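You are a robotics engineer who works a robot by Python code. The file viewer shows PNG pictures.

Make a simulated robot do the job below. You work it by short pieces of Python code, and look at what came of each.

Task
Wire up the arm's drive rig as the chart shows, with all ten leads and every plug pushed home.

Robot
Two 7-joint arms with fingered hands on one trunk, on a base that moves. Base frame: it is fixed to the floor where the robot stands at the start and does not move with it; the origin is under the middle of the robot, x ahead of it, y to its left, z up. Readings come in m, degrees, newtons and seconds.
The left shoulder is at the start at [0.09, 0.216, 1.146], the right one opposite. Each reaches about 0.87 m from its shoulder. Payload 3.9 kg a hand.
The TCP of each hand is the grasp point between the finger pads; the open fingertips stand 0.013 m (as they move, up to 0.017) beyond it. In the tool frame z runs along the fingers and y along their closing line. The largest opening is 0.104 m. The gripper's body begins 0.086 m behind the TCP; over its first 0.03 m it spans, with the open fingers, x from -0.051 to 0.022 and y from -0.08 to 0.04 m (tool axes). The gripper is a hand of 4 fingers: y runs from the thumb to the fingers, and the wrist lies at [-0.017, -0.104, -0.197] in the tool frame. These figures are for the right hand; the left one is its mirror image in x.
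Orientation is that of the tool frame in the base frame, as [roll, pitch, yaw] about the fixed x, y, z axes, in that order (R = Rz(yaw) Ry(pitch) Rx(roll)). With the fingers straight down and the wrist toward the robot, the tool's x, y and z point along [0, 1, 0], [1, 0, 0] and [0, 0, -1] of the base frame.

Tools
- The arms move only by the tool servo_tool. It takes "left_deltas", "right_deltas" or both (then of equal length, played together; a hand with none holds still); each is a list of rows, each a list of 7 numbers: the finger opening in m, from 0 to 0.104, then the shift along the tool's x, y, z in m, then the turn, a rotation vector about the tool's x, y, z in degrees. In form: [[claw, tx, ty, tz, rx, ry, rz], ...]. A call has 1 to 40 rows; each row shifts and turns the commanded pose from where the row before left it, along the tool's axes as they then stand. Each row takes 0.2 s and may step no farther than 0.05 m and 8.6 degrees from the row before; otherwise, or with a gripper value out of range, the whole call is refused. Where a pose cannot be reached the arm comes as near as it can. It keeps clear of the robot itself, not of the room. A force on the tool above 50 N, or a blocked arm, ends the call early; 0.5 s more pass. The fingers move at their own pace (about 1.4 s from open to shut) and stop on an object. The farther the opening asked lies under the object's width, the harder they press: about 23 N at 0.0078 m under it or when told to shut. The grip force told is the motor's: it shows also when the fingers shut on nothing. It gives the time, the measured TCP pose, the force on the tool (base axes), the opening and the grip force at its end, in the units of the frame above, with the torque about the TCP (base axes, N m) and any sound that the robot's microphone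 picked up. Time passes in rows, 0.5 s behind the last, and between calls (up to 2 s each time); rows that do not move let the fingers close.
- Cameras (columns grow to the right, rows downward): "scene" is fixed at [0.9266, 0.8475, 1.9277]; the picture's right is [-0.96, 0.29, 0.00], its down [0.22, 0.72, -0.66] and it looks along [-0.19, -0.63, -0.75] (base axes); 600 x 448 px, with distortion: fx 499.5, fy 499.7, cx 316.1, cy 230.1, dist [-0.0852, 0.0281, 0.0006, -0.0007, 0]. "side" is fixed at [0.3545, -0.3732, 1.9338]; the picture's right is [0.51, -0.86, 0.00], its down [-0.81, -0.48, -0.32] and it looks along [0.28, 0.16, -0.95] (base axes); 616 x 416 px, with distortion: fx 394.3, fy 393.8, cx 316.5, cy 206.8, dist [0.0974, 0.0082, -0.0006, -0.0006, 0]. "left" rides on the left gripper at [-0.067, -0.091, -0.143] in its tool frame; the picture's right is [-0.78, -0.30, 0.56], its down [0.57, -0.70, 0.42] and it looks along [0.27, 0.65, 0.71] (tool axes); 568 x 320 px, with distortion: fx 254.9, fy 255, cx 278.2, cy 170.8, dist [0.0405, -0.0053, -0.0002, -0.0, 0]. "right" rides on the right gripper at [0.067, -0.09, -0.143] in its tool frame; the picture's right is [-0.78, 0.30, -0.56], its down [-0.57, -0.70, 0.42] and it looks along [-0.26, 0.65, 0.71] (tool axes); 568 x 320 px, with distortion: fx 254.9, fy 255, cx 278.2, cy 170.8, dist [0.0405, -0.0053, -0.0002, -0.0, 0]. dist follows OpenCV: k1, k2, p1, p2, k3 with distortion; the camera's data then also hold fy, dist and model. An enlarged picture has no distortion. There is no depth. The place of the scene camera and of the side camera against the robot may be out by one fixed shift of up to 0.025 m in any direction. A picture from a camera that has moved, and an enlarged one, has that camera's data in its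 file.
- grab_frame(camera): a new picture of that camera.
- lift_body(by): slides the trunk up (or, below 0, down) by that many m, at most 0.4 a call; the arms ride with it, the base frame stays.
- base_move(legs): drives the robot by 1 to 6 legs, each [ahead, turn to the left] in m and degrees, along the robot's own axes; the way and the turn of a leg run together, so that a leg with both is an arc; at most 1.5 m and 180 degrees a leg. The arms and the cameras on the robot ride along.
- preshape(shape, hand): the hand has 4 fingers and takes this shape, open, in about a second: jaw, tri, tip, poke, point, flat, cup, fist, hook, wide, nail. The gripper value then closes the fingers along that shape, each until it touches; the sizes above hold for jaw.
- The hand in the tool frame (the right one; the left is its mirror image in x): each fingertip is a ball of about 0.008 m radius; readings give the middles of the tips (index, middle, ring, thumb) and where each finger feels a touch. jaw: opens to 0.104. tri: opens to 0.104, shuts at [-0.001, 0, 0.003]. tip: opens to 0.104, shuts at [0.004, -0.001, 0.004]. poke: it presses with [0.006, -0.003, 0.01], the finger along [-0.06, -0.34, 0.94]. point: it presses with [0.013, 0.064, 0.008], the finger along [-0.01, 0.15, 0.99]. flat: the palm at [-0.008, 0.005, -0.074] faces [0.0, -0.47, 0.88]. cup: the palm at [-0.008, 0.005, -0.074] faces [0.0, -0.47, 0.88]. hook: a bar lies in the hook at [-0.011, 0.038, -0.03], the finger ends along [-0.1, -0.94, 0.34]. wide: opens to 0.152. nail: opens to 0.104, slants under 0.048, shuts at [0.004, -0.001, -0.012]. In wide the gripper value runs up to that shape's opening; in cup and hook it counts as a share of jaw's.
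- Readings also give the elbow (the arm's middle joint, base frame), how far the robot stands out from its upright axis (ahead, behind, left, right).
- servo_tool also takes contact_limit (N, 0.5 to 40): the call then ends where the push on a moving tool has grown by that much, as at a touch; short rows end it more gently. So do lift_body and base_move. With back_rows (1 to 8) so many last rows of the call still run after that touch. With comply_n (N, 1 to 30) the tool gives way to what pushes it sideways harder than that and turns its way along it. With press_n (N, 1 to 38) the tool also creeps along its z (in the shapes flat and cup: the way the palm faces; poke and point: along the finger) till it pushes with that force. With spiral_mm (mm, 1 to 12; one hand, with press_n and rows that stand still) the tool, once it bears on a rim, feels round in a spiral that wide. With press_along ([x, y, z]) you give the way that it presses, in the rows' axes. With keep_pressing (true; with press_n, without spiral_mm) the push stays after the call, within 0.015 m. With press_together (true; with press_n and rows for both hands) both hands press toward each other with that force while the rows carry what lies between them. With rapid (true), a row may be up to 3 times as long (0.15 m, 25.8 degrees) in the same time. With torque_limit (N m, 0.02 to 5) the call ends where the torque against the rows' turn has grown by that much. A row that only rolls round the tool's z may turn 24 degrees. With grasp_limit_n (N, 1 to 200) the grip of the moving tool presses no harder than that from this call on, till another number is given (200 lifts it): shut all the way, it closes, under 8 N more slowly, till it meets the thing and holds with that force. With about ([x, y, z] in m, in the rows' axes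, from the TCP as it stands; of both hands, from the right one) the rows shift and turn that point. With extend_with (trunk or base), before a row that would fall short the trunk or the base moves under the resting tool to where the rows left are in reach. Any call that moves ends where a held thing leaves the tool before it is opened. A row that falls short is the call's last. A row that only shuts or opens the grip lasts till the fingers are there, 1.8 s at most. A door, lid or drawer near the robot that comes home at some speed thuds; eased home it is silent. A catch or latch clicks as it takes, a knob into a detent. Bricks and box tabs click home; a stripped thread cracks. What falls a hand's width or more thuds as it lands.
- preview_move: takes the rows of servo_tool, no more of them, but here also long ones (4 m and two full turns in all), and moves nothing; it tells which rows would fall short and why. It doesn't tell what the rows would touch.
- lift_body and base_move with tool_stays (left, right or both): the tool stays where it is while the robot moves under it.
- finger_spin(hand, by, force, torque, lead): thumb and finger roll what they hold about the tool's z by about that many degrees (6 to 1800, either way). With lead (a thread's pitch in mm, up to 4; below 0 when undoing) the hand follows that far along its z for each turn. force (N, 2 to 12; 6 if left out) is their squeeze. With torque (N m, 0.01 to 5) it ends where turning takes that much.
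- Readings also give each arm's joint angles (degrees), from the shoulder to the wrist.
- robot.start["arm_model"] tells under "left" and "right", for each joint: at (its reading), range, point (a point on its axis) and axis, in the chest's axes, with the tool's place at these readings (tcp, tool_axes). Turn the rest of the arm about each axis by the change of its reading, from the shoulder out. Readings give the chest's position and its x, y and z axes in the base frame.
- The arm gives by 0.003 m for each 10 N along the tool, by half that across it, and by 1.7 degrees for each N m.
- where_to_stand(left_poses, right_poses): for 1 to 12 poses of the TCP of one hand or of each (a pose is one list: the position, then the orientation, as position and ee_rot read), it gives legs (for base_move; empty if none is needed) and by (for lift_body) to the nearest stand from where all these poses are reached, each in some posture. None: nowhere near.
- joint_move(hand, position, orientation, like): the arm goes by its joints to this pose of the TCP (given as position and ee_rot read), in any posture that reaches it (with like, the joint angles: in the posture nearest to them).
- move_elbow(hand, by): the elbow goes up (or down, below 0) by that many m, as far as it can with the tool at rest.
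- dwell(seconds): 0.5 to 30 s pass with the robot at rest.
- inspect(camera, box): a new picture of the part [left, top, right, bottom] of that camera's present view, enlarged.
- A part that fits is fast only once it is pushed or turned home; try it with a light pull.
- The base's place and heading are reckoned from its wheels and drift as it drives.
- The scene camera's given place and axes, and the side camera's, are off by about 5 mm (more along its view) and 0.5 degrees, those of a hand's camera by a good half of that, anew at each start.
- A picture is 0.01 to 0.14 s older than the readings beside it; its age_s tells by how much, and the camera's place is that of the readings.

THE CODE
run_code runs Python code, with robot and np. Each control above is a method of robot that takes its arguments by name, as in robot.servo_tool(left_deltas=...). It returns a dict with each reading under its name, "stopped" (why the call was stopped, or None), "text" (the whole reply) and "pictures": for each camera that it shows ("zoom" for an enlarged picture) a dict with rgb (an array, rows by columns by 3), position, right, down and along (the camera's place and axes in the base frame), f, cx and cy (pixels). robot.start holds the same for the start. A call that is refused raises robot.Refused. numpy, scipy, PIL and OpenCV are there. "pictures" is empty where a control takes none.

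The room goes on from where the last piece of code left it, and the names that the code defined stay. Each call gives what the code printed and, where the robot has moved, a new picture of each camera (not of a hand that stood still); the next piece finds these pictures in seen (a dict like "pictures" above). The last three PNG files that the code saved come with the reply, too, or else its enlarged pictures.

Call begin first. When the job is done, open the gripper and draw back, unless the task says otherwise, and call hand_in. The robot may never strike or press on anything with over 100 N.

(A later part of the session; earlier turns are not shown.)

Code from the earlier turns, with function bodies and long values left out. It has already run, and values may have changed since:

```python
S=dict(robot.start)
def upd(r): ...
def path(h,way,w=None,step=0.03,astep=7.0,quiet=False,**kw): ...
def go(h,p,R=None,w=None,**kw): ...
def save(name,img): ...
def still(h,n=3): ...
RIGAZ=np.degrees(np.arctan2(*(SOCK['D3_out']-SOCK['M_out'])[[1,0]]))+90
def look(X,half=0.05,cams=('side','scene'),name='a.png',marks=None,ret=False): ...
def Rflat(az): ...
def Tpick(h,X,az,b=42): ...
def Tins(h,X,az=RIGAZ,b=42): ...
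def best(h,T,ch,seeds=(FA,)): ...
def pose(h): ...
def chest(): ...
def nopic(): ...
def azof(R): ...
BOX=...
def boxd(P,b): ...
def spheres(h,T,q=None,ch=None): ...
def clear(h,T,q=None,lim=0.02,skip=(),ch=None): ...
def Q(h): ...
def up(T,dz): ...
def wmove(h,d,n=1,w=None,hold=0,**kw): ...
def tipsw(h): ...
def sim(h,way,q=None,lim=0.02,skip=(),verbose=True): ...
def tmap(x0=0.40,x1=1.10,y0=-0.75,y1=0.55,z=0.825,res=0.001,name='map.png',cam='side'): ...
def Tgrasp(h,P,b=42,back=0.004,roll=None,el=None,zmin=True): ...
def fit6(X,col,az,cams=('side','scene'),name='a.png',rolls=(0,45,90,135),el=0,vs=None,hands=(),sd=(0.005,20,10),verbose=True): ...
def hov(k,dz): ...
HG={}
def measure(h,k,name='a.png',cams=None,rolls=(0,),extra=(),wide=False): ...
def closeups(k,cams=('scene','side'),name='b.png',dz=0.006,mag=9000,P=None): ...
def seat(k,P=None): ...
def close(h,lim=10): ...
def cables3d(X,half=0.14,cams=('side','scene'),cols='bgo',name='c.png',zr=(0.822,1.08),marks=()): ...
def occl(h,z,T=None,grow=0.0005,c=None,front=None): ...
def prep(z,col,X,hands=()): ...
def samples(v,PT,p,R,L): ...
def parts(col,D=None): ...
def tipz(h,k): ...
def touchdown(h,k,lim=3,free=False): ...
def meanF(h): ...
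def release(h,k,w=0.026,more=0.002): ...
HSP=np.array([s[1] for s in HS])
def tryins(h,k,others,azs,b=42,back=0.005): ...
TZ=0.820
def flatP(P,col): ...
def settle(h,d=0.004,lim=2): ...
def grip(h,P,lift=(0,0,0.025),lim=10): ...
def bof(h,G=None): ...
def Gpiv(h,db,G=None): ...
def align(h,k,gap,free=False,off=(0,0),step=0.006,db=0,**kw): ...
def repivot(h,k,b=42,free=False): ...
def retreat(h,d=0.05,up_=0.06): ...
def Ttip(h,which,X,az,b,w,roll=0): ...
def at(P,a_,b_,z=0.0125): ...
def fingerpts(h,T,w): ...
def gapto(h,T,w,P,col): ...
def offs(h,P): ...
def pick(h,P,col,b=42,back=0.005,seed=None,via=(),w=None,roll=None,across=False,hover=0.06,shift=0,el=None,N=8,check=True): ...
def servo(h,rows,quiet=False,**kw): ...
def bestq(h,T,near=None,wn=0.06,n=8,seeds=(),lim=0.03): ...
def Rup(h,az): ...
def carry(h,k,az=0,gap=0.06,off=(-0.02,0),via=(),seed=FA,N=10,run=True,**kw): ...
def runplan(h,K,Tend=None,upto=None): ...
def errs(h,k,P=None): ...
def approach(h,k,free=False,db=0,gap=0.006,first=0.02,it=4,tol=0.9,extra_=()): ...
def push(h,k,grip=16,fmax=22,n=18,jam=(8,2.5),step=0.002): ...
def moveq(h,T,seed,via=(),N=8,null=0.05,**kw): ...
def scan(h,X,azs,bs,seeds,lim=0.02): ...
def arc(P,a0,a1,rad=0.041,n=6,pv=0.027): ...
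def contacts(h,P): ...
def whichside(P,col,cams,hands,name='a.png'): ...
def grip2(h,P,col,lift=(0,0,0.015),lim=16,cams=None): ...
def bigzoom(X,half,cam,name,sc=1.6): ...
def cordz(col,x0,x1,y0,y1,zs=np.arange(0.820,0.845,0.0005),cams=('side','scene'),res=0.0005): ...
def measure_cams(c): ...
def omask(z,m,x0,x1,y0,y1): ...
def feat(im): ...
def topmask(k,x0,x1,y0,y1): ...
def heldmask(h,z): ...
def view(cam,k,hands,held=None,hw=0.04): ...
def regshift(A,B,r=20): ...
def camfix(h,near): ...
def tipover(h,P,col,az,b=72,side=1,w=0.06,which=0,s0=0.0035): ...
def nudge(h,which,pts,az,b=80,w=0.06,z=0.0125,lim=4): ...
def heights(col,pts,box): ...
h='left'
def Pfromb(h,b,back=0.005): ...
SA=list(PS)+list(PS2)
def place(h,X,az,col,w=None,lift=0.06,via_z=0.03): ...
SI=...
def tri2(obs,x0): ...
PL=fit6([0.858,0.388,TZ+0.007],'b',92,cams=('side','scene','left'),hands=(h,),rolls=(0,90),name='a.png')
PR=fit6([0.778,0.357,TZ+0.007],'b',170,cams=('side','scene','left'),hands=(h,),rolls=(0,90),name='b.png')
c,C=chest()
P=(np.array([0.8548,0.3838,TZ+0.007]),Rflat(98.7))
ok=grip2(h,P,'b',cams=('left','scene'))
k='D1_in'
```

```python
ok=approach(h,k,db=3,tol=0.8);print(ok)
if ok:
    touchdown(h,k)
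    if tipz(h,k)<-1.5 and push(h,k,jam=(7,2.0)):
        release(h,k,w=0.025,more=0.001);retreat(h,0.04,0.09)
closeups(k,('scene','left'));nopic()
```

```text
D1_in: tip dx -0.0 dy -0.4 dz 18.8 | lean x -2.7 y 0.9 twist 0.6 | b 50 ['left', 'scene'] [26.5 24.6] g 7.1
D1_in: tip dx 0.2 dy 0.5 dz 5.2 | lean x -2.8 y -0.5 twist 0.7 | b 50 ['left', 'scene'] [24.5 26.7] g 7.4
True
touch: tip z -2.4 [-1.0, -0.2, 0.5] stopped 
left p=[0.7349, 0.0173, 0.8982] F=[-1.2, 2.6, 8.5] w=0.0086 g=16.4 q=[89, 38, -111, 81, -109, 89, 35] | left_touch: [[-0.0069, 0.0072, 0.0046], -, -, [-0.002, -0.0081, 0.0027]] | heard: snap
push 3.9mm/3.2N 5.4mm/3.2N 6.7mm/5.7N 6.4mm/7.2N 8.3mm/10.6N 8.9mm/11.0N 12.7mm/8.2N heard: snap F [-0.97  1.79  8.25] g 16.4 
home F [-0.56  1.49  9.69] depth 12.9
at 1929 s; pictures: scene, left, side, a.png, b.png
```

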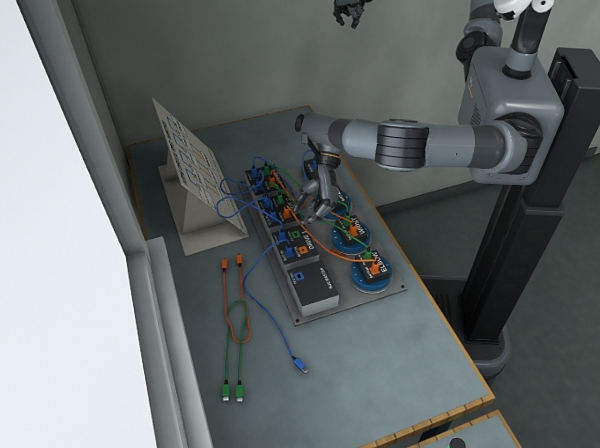

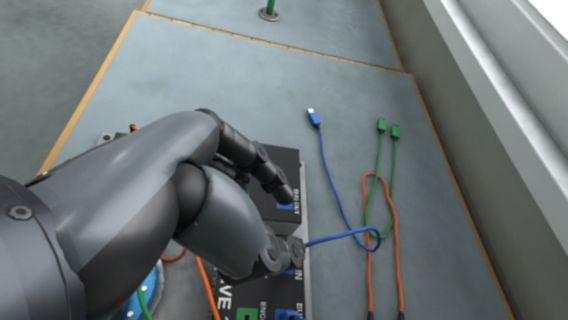

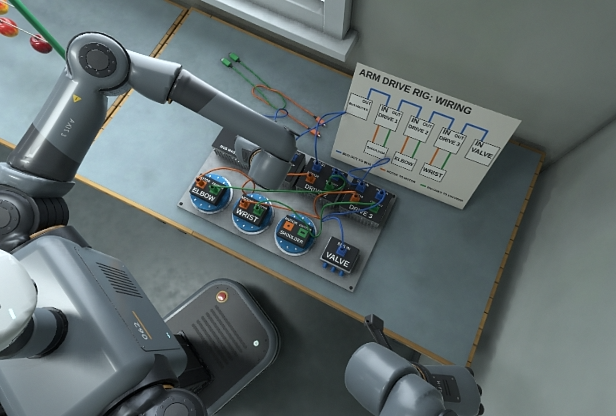

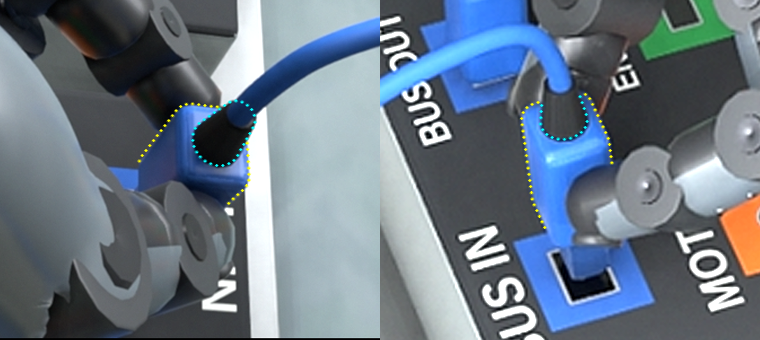

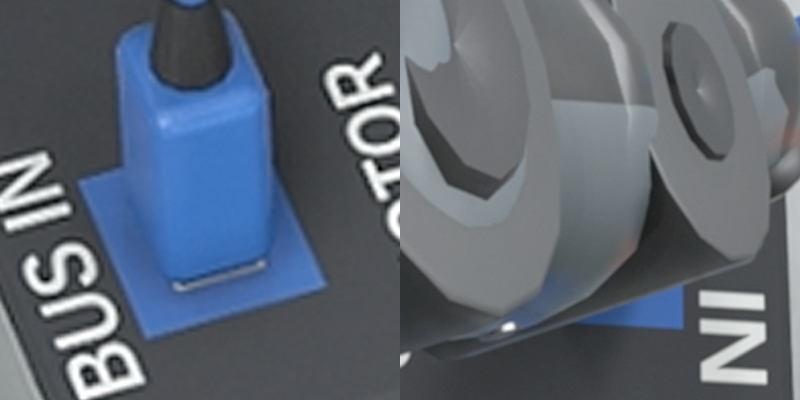

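```python
PR=fit6([0.797,0.315,TZ+0.007],'b',112,cams=('side','scene','left'),hands=(h,),rolls=(0,90),name='a.png')
whichside(PR,'b',('scene','left'),(h,))
for daz in (0,5,8):
    T=Tgrasp(h,(flatP(PR,'b')[0],Rflat(azof(PR[1])+daz)),b=44,back=0.004,roll=2);m,q=best(h,T,chest(),SA[:2]);print(daz,round(m),q.round(),clear(h,T,q,0.025))
nopic()
```

```text
b p=[0.7955 0.311  0.8278] az=114.3 el=-0.8 roll=0.3 ['side', 'scene', 'left'] [-12.9  49.6  45. ] coarse 729 alts [(82, 0), (61, 80)]
scene [(0, np.float64(49.5), array([0.7954, 0.3108, 0.8271]), np.float64(114.4)), (90, np.float64(36.1), array([0.7949, 0.3112, 0.8281]), np.float64(115.7))]
left [(0, np.float64(44.6), array([0.7959, 0.3115, 0.827 ]), np.float64(114.3)), (90, np.float64(38.1), array([0.7953, 0.3107, 0.8281]), np.float64(114.9))]
0 34 [  73.   51. -113.   54. -123.   81. -102.] [('table', 'iPIP', 24), ('drives', 'wr', 13)]
5 32 [  72.   49. -112.   48. -120.   83. -103.] [('table', 'iPIP', 24), ('drives', 'wr', 18)]
8 30 [  71.   47. -112.   43. -118.   85. -104.] [('table', 'iPIP', 24), ('drives', 'wr', 22)]
at 1929 s; pictures: a.png
```

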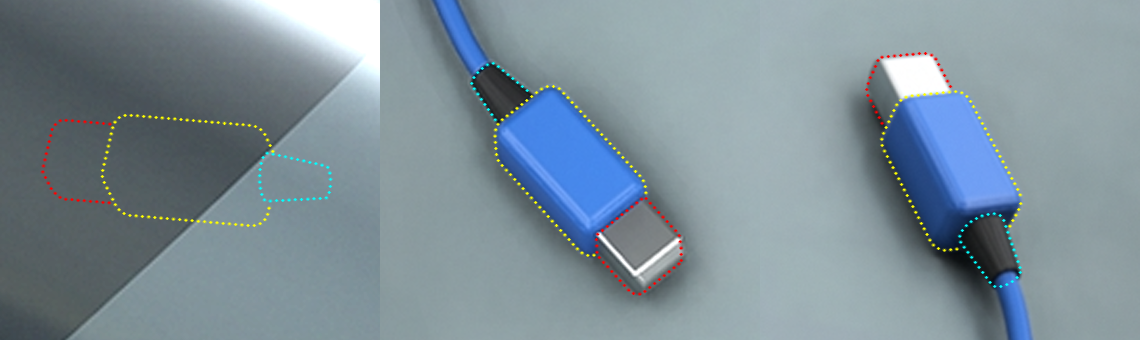

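```python
P=(np.array([0.7956,0.3111,TZ+0.007]),Rflat(117))
pick(h,P,'b',b=45,back=0.004,seed=[73,51,-113,54,-123,81,-102],hover=0.08,via=[(0.74,0.2,1.03)],N=10)
look(P[0],0.035,cams=('left','scene'),name='b.png');nopic()
```

```text
plan cost 2.4 dev mm 4 zdev 2 margin 10 step 14.0 other 0.33 {}
left q [  82.   61. -112.   65. -122.   88. -104.] wanted [  82.   61. -113.   65. -121.   88. -104.] 
at [0.7 0.  0.1] tips z [0.8304 0.8307]
tips z [0.8305 0.8306]
plug centre from pinch: ahead 4.5 left 0.1 up -4.0
at 1946 s; pictures: scene, left, side, b.png
```

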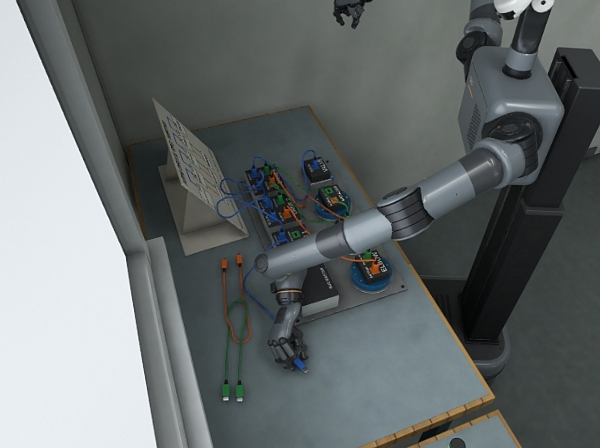

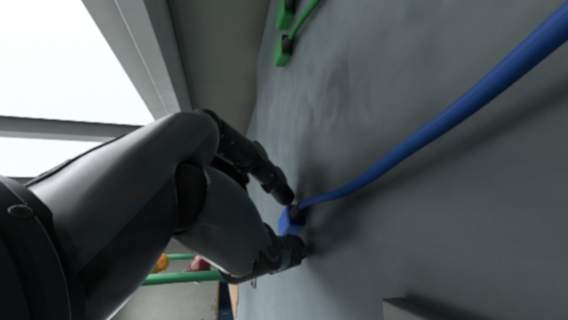

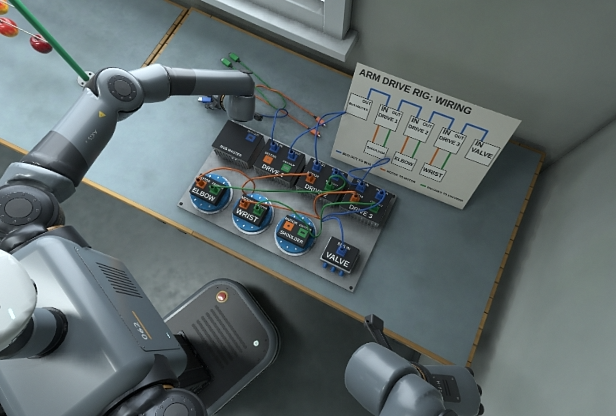

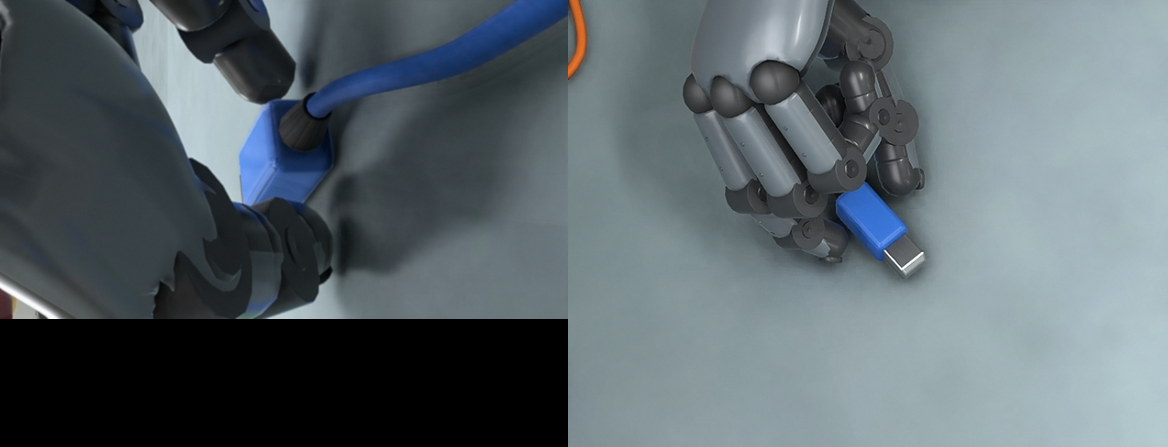

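```python
ok=grip2(h,P,'b',cams=('left','scene'))
k='M_out'
if ok:
    wmove(h,[0,0,0.10],n=7)
    carry(h,k,az=0,seed=[91,51,-117,94,-115,87,34],gap=0.06,via=[(0.75,0.22,1.0)],run=True,N=10)
    measure(h,k,wide=True)
nopic()
```

```text
tips z [0.829  0.8307] [ 0.69 -0.54  2.34] plug centre from pinch: ahead 4.7 left -1.4 up -3.4
left p=[0.7958, 0.3094, 0.8355] F=[1.8, 0.0, 3.8] w=0.0155 g=12.7 q=[72, 51, -111, 52, -123, 82, -102] | left_touch: [[-0.0074, 0.0097, 0.006], -, -, [-0.0013, -0.0072, 0.0014]]
contact span 15.7 (array([-0.0061,  0.0073,  0.0035]), array([-0.0026, -0.0079,  0.0021]))
b p=[0.796  0.3102 0.8411] az=117.0 el=2.9 roll=5.7 ['left', 'scene'] [14.7 17.3] alts [(32, 6)]
contacts [array([-2. , -8.4,  1.9]), array([-4.1,  8.5,  2.3])] b 48
ins q [  89.   49. -115.   91. -114.   89.   36.] margin 26
plan cost 2.0 dev mm 3 zdev 2 margin 15 step 15.0 other 0.413 {}
left q [  97.   55. -114.  102. -111.   94.   36.] wanted [  97.   56. -114.  102. -111.   94.   36.] 
M_out: tip dx -23.1 dy 4.7 dz 56.7 | lean x -4.9 y 3.8 twist 1.6 | b 52 ['left', 'scene'] [25.4 31.4] g 7.1
at 1965 s; pictures: scene, left, side, a.png
```

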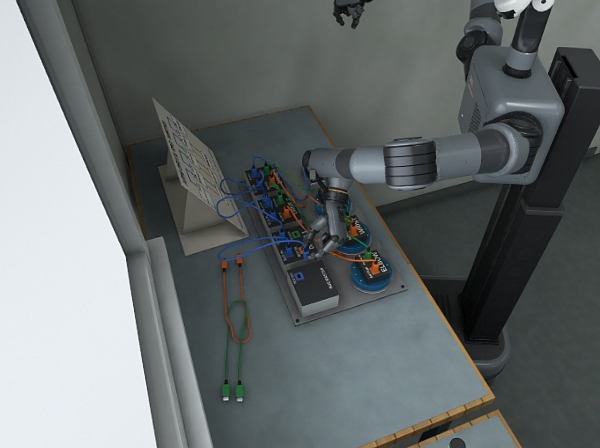

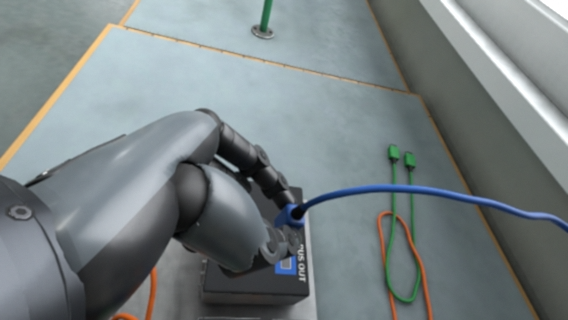

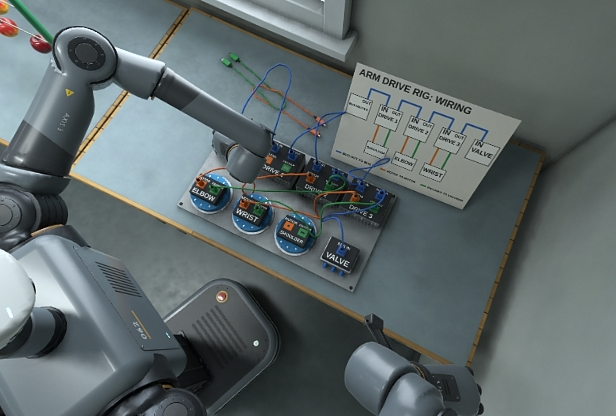

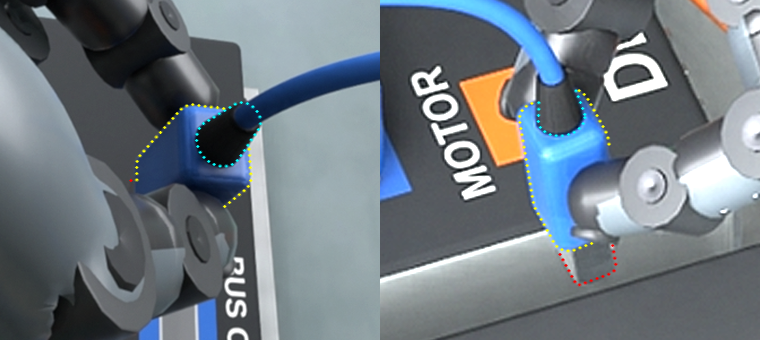

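```python
ok=approach(h,k,db=4,tol=0.8);print(ok)
if ok:
    touchdown(h,k)
    if tipz(h,k)<-1.5 and push(h,k,jam=(7,2.0)):
        release(h,k,w=0.025,more=0.001);retreat(h,0.04,0.09)
closeups(k,('scene','left'));nopic()
```

```text
M_out: tip dx -0.1 dy -0.3 dz 20.7 | lean x -4.2 y 0.3 twist -0.2 | b 53 ['left', 'scene'] [27.1 30. ] g 7.2
no camfix left
M_out: tip dx 0.2 dy -1.0 dz 6.0 | lean x -3.6 y -0.5 twist 0.2 | b 52 ['left', 'scene'] [25.5 27. ] g 7.4
no camfix left
M_out: tip dx 0.0 dy -0.6 dz 9.3 | lean x -4.1 y -1.0 twist -3.6 | b 53 ['left', 'scene'] [26.6 14.5] g 7.5
True
touch: tip z 0.3 [0.8, -0.4, 1.1] stopped
at 1973 s; pictures: scene, left, side, a.png, b.png
```

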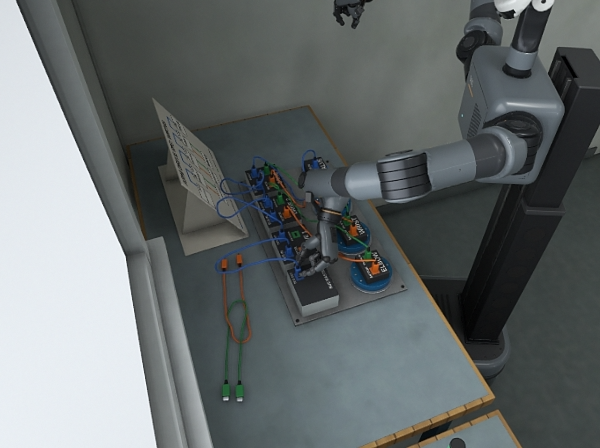

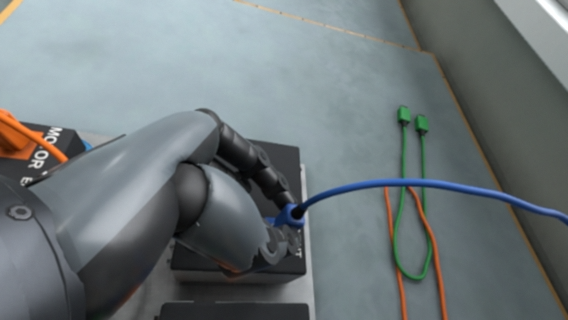

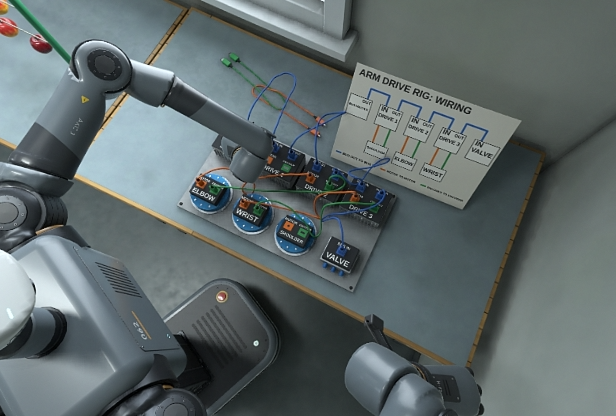

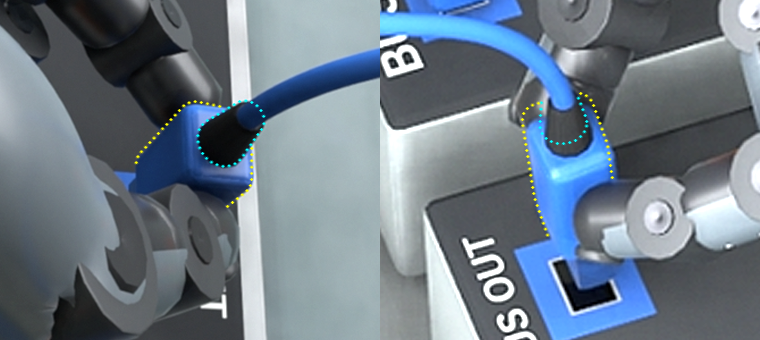

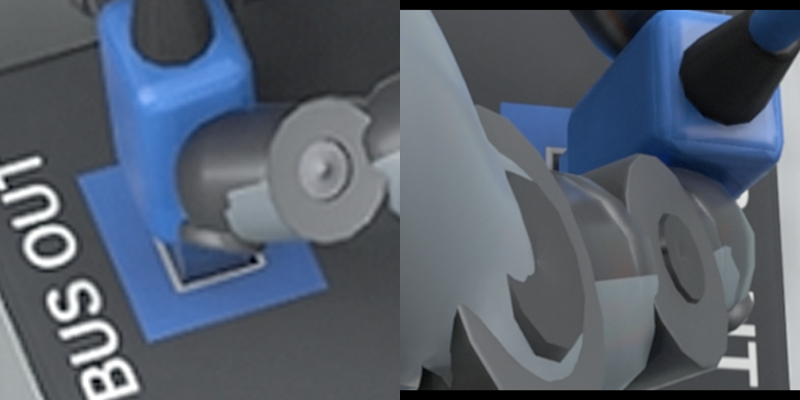

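```python
p,R=pose(h);G=HG[h];HG[h]=(G[0]+R.T@np.array([0,0.001,-0.003]),G[1])
measure(h,k);nopic()
```

```text
M_out: tip dx 0.7 dy 0.6 dz -1.9 | lean x -3.0 y -1.3 twist 0.0 | b 52 ['left', 'scene'] [25.5 25. ] g 10.4
at 1973 s; pictures: a.png
```

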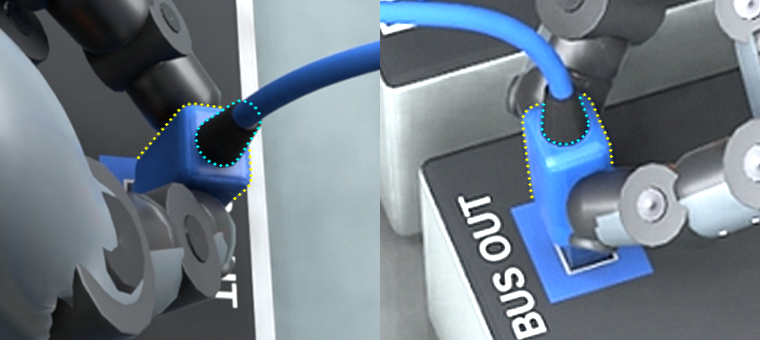

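```python
if push(h,k,jam=(7,2.0)):
    release(h,k,w=0.025,more=0.001);retreat(h,0.04,0.09)
closeups(k,('scene','left'));nopic()
```

```text
left p=[0.7315, 0.0971, 0.8973] F=[-1.9, -1.9, 10.1] w=0.014 g=16.7 q=[89, 52, -115, 94, -117, 84, 39] | left_touch: [[-0.0054, 0.0069, 0.0025], -, -, [-0.0013, -0.0078, 0.002]] | heard: snap
push 2.4mm/3.7N 5.1mm/4.5N 5.6mm/5.8N 6.1mm/8.4N 6.8mm/10.8N 8.9mm/12.4N 12.4mm/10.4N heard: snap F [-2.56 -0.88 10.39] g 16.7 
home F [-1.92 -0.84 10.51] depth 12.6
at 1991 s; pictures: scene, left, side, b.png
```

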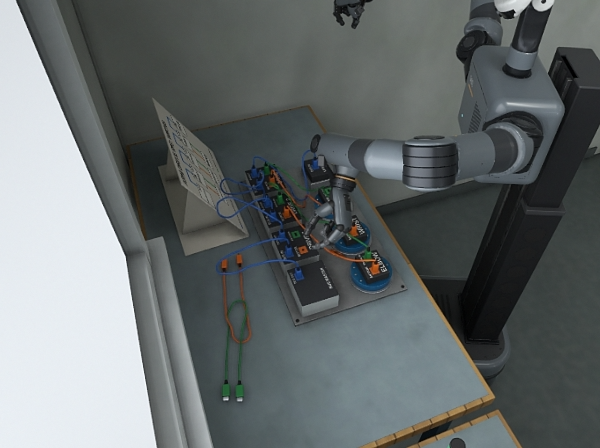

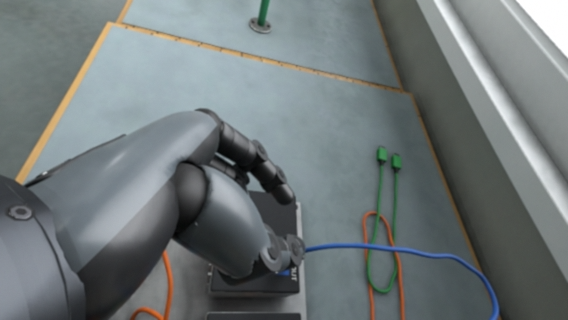

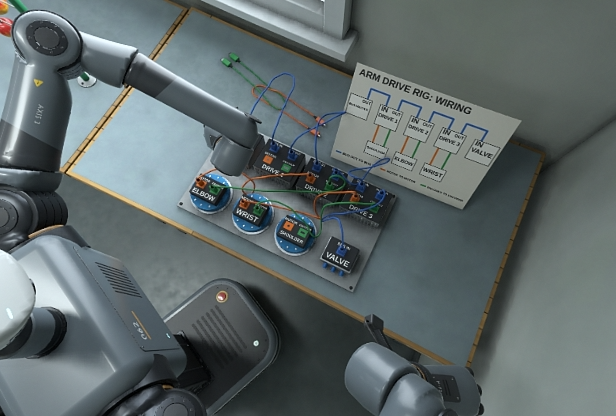

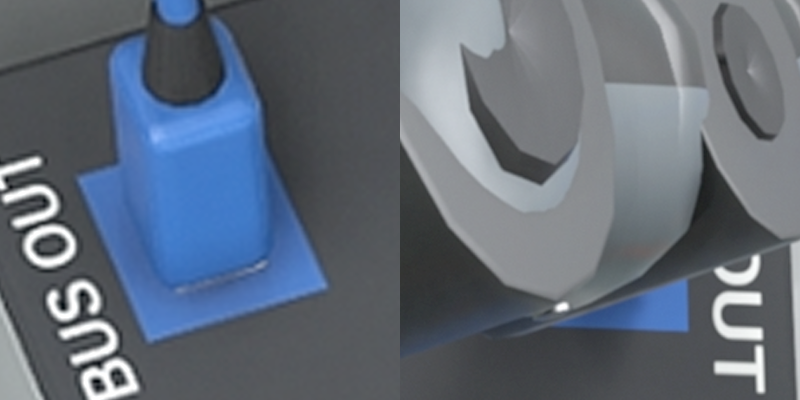

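```python
T=Tpick(h,[0.86,0.38,0.96],100,85);m,q=best(h,T,chest(),SA[:3]);print(m,q.round())
moveq(h,T,q,via=[(0.70,0.25,1.05)],N=10)
Gn=fit6([0.947,0.342,TZ+0.006],'g',82,cams=('side','scene','left'),hands=(h,),rolls=(0,90),name=None)
Gf=fit6([0.977,0.332,TZ+0.006],'g',78,cams=('side','scene','left'),hands=(h,),rolls=(0,90),name=None)
save('a.png',bigzoom([0.92,0.17,0.825],0.08,'scene',None,1.5));save('b.png',bigzoom([0.92,0.17,0.825],0.08,'left',None,1.5))
tmap(0.55,1.10,-0.15,0.55,name='map.png');nopic()
```

```text
43.16189557261663 [  59.   93.  -79.   71. -108.   45. -129.]
plan cost 4.5 dev mm 5 zdev 5 margin 20 step 21.0 other 0.401 {}
left q [  56.   92.  -75.   71. -108.   46. -129.] wanted [  57.   92.  -76.   71. -108.   46. -129.] 
g p=[0.9467 0.3376 0.8263] az=80.0 el=2.6 roll=-3.2 ['side', 'scene', 'left'] [37.9 57.   1.2] coarse 2370 alts [(96, -3), (57, -79)]
g p=[0.9766 0.3269 0.8262] az=79.2 el=0.9 roll=-11.1 ['side', 'scene', 'left'] [36.9 59.6  2.5] coarse 2878 alts [(99, -11), (60, -84)]
Traceback (most recent call last):
  File "code314", line 5, in <module>
    save('a.png',bigzoom([0.92,0.17,0.825],0.08,'scene',None,1.5));save('b.png',bigzoom([0.92,0.17,0.825],0.08,'left',None,1.5))
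                                                                                ~~~~~~~^^^^^^^^^^^^^^^^^^^^^^^^^^^^^^^^^^^^^^^^
  File "code166", line 2, in bigzoom
    z=zoomat(cam,grab(cam),X,half);im=cv2.resize(z['rgb'],None,fx=sc,fy=sc,interpolation=cv2.INTER_CUBIC);return im
                                                 ~^^^^^^^
TypeError: 'NoneType' object is not subscriptable
at 2002 s; pictures: scene, left, side, a.png
```

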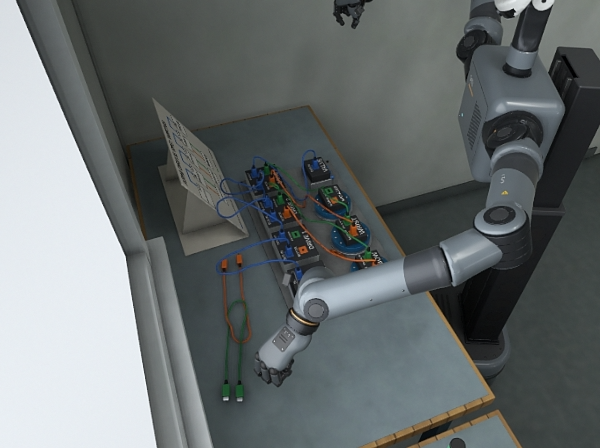

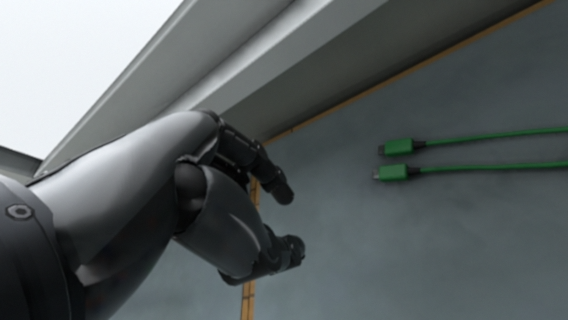

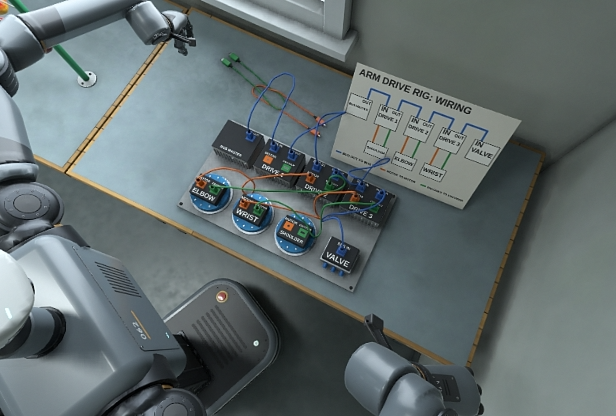

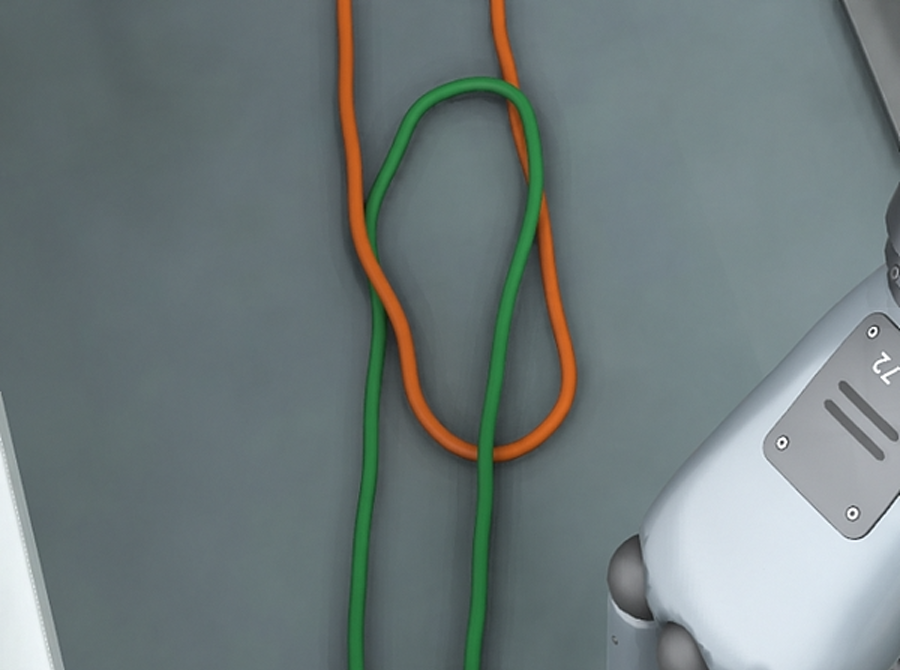

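```python
print(BOX['sill'],BOX['back'])
for az,b in ((80,85),(80,70),(100,70),(80,55)):
  for ro in (-9,9):
    T=Ttip(h,0,[0.9467,0.3376,TZ+0.02],az,b,0.04,ro);m,q=best(h,T,chest(),SA[:3]);th=T[0]+T[1]@np.array([0,-0.0293,0.0024])
    print(az,b,ro,round(m),None if q is None else q.round(),clear(h,T,q,0.04),th.round(3))
nopic()
```

```text
(array([1.1 , 0.55, 0.97]), array([[ 0.9977, -0.068 ,  0.    ],
       [ 0.068 ,  0.9977,  0.    ],
       [ 0.    ,  0.    ,  1.    ]]), array([0.1 , 0.6 , 0.03])) (array([1.25, 0.  , 1.  ]), array([[ 0.9977, -0.068 ,  0.    ],
       [ 0.068 ,  0.9977,  0.    ],
       [ 0.    ,  0.    ,  1.    ]]), array([0.1, 2. , 1.5]))
80 85 -9 15 [  48.   72.  -81.   47.  -92.   13. -157.] [] [0.89  0.341 0.832]
80 85 9 -99 None [] [0.89  0.341 0.849]
80 70 -9 22 [  60.   70.  -92.   56. -142.   28. -109.] [] [0.89  0.341 0.83 ]
80 70 9 12 [  61.   63.  -89.   36. -102.   36. -160.] [] [0.89  0.341 0.848]
100 70 -9 32 [  67.   60. -102.   48. -132.   45.  -99.] [] [0.893 0.321 0.83 ]
100 70 9 20 [  63.   51.  -88.   22. -108.   50. -144.] [] [0.892 0.321 0.848]
80 55 -9 11 [  67.   63. -106.   57. -153.   43.  -97.] [('table', 'tMCP', 33), ('drives', 'cam', 32)] [0.891 0.341 0.828]
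80 55 9 32 [  68.   59. -103.   42. -121.   41. -140.] [('table', 'iPIP', 38)] [0.89  0.342 0.846]
at 2002 s; pictures: none, as the robot has not moved
```

```python
def pressdrag(h,X,ztop,d,az,b,ro,w=0.035,seed=None,F=1.8,which=0):
    T=Ttip(h,which,[X[0],X[1],ztop+0.008],az,b,w,ro)
    servo(h,[[w,0,0,0,0,0,0]]*2,quiet=True)
    if seed is not None:moveq(h,up(T,0.05),seed,N=6)
    go(h,*up(T,0.02),step=0.01,quiet=True);still(h,1)
    off=np.r_[X[0],X[1],ztop+0.028]-tipsw(h)[which];T=(T[0]+np.clip(off,-0.005,0.005),T[1])
    go(h,*up(T,0.008),step=0.006,quiet=True)
    r=go(h,*up(T,-0.005),step=0.0015,contact_limit=F,quiet=True);print('tip',tipsw(h)[which],meanF(h),bool(r.get('stopped')))
    for i in range(3):
        if meanF(h)[2]>1.2:break
        wmove(h,[0,0,-0.0005],n=1,hold=3)
    print(meanF(h));n=max(2,int(np.linalg.norm(d)/0.004));wmove(h,[d[0],d[1],0],n=n,hold=2);print('end',tipsw(h)[which],meanF(h));wmove(h,[0,0,0.05],n=6)
pressdrag(h,[0.9475,0.3376],TZ+0.012,[-0.055,0.006],80,58,9,seed=[68,59,-103,42,-121,41,-140])
look([0.93,0.32,0.83],0.07,cams=('side','scene','left'),name='a.png');nopic()
```

```text
plan cost 0.4 dev mm 1 zdev 1 margin 26 step 5.0 other 0.479 {}
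left q [  73.   66. -102.   48. -116.   44. -145.] wanted [  72.   66. -100.   48. -117.   44. -146.] 
tip [0.9507 0.3363 0.8418] [ 0.35 -0.02 -0.38] True
[ 0.31 -0.07  2.1 ]
end [0.8951 0.3442 0.8399] [-0.42  0.27  0.01]
at 2019 s; pictures: scene, left, side, a.png
```

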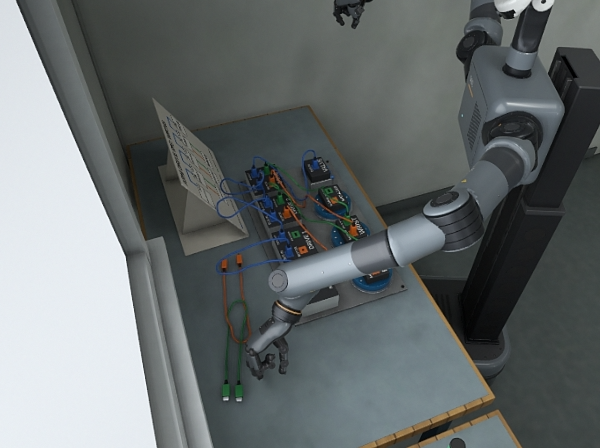

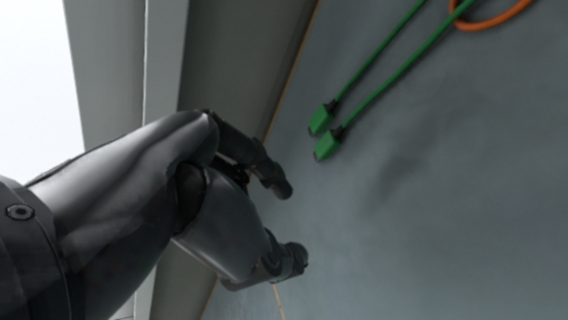

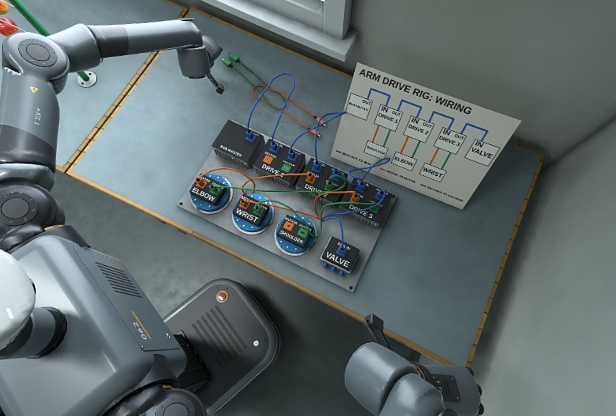

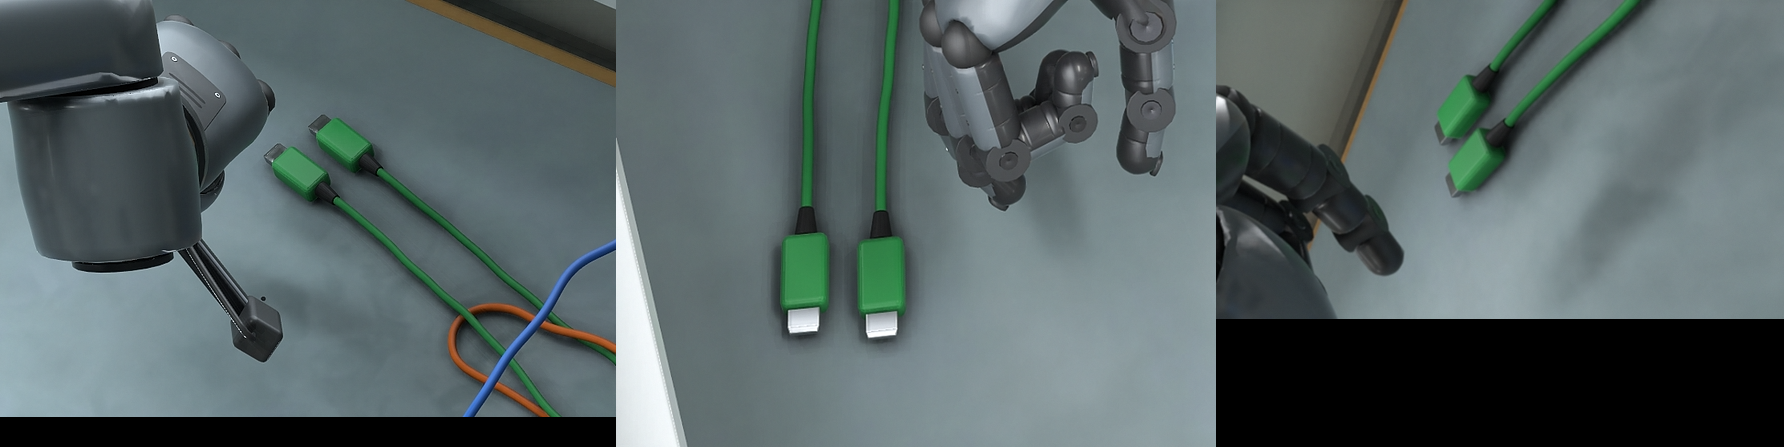

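```python
nudge(h,0,[(0.9675,0.368),(0.9655,0.357),(0.955,0.359),(0.955,0.344),(0.945,0.340),(0.905,0.338)],80,b=58,w=0.035,z=0.0105)
wmove(h,[-0.03,0.03,0.03],n=4)
look([0.93,0.32,0.83],0.07,cams=('side','scene','left'),name='a.png');nopic()
```

```text
sim margin 9 err 0.0 q [  70   67 -107   56 -125   42 -130] {}
nudge end [0.9668 0.3624 0.8304] stops False True
at 2027 s; pictures: scene, left, side, a.png
```

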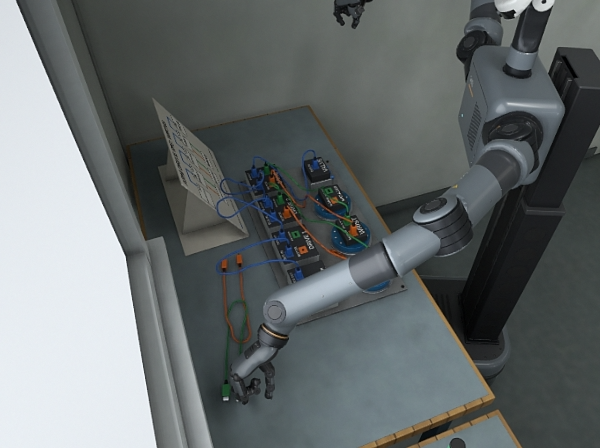

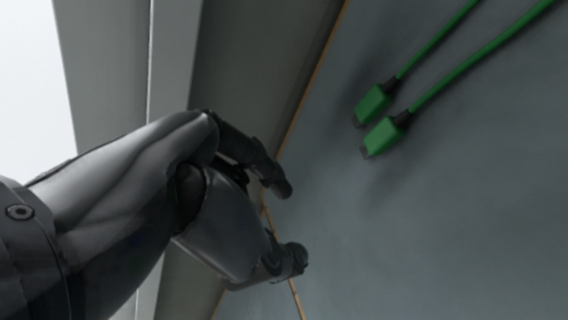

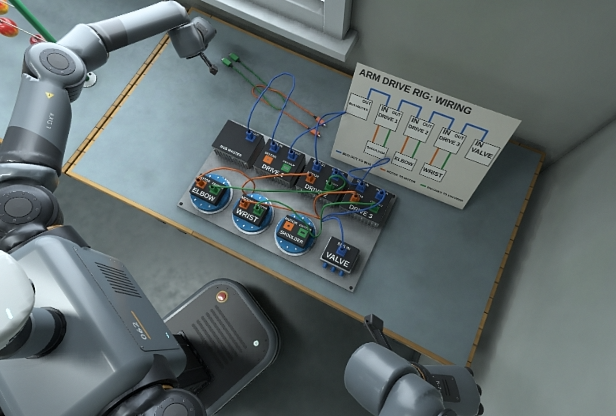

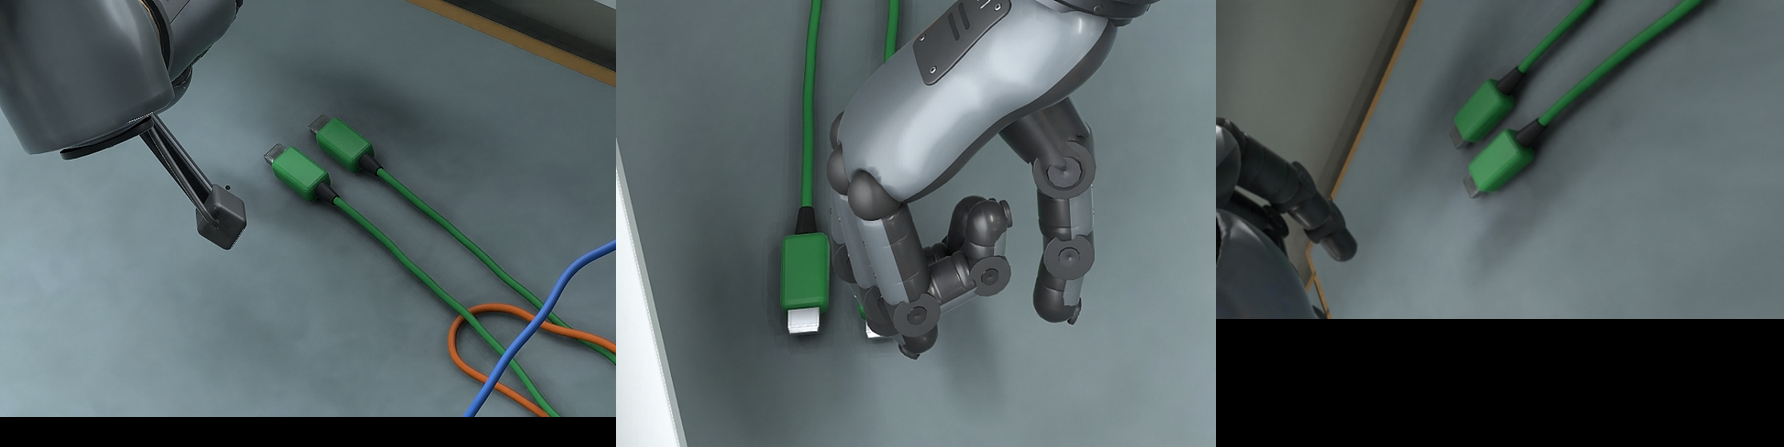

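```python
Gn=(np.array([0.9467,0.3376,TZ+0.006]),Rflat(80));Gf=(np.array([0.9766,0.3269,TZ+0.006]),Rflat(79.2))
BOX['Gf']=(Gf[0],Gf[1],np.array([0.015,0.009,0.006]))
w=0.035
for az,b,ro in ((80,58,9),(100,85,4),(110,90,4),(120,90,4),(130,90,4),(140,90,4),(120,100,4),(140,100,4)):
    out=[]
    for X in ((0.9655,0.357),(0.955,0.344)):
        T=Ttip(h,0,[*X,TZ+0.0105],az,b,w,ro);m,q=best(h,T,chest(),SA[:3]+[[30,70,-50,40,-130,50,-110]])
        Pp,rr,nm=spheres(h,T,None,None);d=boxd(Pp,BOX['Gf'])-rr;out.append((round(m),[(nm[i],round(d[i]*1000)) for i in np.argsort(d)[:2]]))
    print(az,b,ro,out,None if q is None else q.round(),clear(h,T,q,0.03))
del BOX['Gf']
print(HSP)
```

```text
80 58 9 [(14, [('iDIP', 3), ('itip', 10)]), (23, [('iDIP', 8), ('itip', 14)])] [  65.   56.  -99.   32. -114.   37. -149.] [('table', 'iPIP', 30), ('Gf', 'iDIP', 8)]
100 85 4 [(5, [('itip', 8), ('iDIP', 9)]), (22, [('iDIP', 10), ('itip', 13)])] [  56.   57.  -77.   24.  -99.   39. -147.] [('Gf', 'iDIP', 10)]
110 90 4 [(0, [('itip', 6), ('iDIP', 10)]), (20, [('iDIP', 10), ('itip', 12)])] [  56.   55.  -76.   22. -100.   42. -137.] [('Gf', 'iDIP', 10)]
120 90 4 [(-99, [('itip', 5), ('iDIP', 10)]), (12, [('iDIP', 10), ('itip', 11)])] [  59.   50.  -77.   14. -103.   47. -128.] [('Gf', 'iDIP', 10)]
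130 90 4 [(-99, [('itip', 4), ('iDIP', 10)]), (-99, [('iDIP', 10), ('itip', 10)])] None [('Gf', 'iDIP', 10)]
140 90 4 [(-99, [('itip', 3), ('iDIP', 10)]), (-99, [('itip', 9), ('iDIP', 10)])] None [('Gf', 'itip', 9)]
120 100 4 [(7, [('itip', 5), ('iDIP', 12)]), (23, [('iDIP', 11), ('itip', 11)])] [  54.   58.  -73.   25.  -98.   41. -126.] [('Gf', 'iDIP', 11)]
140 100 4 [(-99, [('itip', 3), ('iDIP', 11)]), (8, [('itip', 9), ('iDIP', 12)])] [  60.   47.  -73.   10. -107.   51. -106.] [('Gf', 'itip', 9)]
[[ 0.0086  0.018   0.0043]
 [ 0.009   0.0245 -0.0115]
 [ 0.011   0.032  -0.034 ]
 [ 0.011   0.028  -0.057 ]
 [ 0.011   0.022  -0.08  ]
 [ 0.     -0.02    0.0024]
 [ 0.     -0.0275 -0.017 ]
 [ 0.002  -0.036  -0.049 ]
 [ 0.003  -0.035  -0.08  ]
 [-0.011  -0.004  -0.046 ]
 [-0.011   0.004  -0.032 ]
 [-0.011   0.026  -0.033 ]
 [-0.031   0.003  -0.039 ]
 [-0.031   0.024  -0.036 ]
 [-0.033   0.022  -0.06  ]
 [-0.035   0.02   -0.085 ]
 [-0.015  -0.01   -0.11  ]
 [-0.017  -0.07   -0.155 ]
 [-0.017  -0.104  -0.197 ]
 [ 0.069  -0.096  -0.15  ]]
at 2027 s; pictures: none, as the robot has not moved
```

```python
c,C=chest()
for az,b,ro in ((100,85,3),(100,95,3),(115,95,3)):
  for dz in (0,-0.06,-0.11):
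    out=[]
    for X,z in (((0.9675,0.368),0.0105),((0.9675,0.368),0.05),((0.905,0.338),0.0105)):
        T=Ttip(h,0,[*X,TZ+z],az,b,0.035,ro);m,q=best(h,T,(c+[0,0,dz],C),SA[:3]+[[56,57,-77,24,-99,39,-147]]);out.append(round(m))
    print(az,b,dz,out,q.round())
```

```text
100 85 0 [-99, 19, 48] [  58.   72.  -87.   53. -108.   39. -124.]
100 85 -0.06 [21, 23, 46] [  61.   79.  -85.   61. -108.   45. -126.]
100 85 -0.11 [23, 23, 44] [  65.   84.  -83.   65. -107.   50. -128.]
100 95 0 [-99, 8, 38] [  50.   74.  -80.   51.  -95.   32. -134.]
100 95 -0.06 [12, 15, 39] [  54.   82.  -78.   59.  -96.   38. -133.]
100 95 -0.11 [16, 17, 38] [  57.   86.  -77.   63.  -96.   43. -134.]
115 95 0 [-99, 19, 50] [  52.   72.  -77.   52. -110.   43. -110.]
115 95 -0.06 [24, 30, 58] [  60.   79.  -83.   60. -106.   47. -110.]
115 95 -0.11 [32, 35, 59] [  63.   84.  -81.   64. -105.   52. -112.]
at 2027 s; pictures: none, as the robot has not moved
```

```python
go(h,*Tpick(h,[0.90,0.38,1.02],110,88),step=0.015,astep=4,quiet=True)
upd(robot.lift_body(by=-0.10));still(h,1);print(chest()[0],Q(h))
def nudge2(h,which,pts,az,b,ro,w=0.04,z=0.011,lim=4):
    Ts=[Ttip(h,which,[p[0],p[1],TZ+z],az,b,w,ro) for p in pts]
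    q,m,e,wr=sim(h,[up(Ts[0],0.05)]+Ts,lim=0.015)
    if e>0.003:return
    go(h,*up(Ts[0],0.04),w=w,step=0.02,quiet=True);still(h,1);go(h,*up(Ts[0],0.02),step=0.01,quiet=True);still(h,1)
    off=np.clip(np.r_[pts[0],TZ+z+0.02]-tipsw(h)[which],-0.005,0.005);Ts=[(T[0]+off,T[1]) for T in Ts]
    r=go(h,*Ts[0],step=0.003,contact_limit=3,quiet=True);s1=bool(r.get('stopped'));print('down',tipsw(h).round(4).tolist())
    r=path(h,Ts[1:],step=0.003,contact_limit=lim,quiet=True);print('nudge end',tipsw(h)[which],'stops',s1,bool(r.get('stopped')),S[h+'_ft_force']);wmove(h,[0,0,0.04],n=4)
nudge2(h,0,[(0.9665,0.369),(0.9645,0.358),(0.953,0.359),(0.953,0.346),(0.945,0.341),(0.905,0.338)],108,90,5,w=0.045,z=0.0115)
wmove(h,[-0.03,0.03,0.03],n=4)
look([0.93,0.32,0.83],0.07,cams=('side','scene','left'),name='a.png');nopic()
```

```text
[ 0.1143 -0.0001  1.1397] [  78.2   87.4  -94.9   59.2  -99.    52.  -127.8]
sim margin 29 err 0.0 q [  69   82  -90   62 -101   50 -121] {}
down [[0.9651, 0.3667, 0.8324], [0.9093, 0.3422, 0.8383]]
nudge end [0.9031 0.3362 0.8286] stops False False [0.2, 0.1, 0.4]
at 2047 s; pictures: scene, right, left, side, a.png
```

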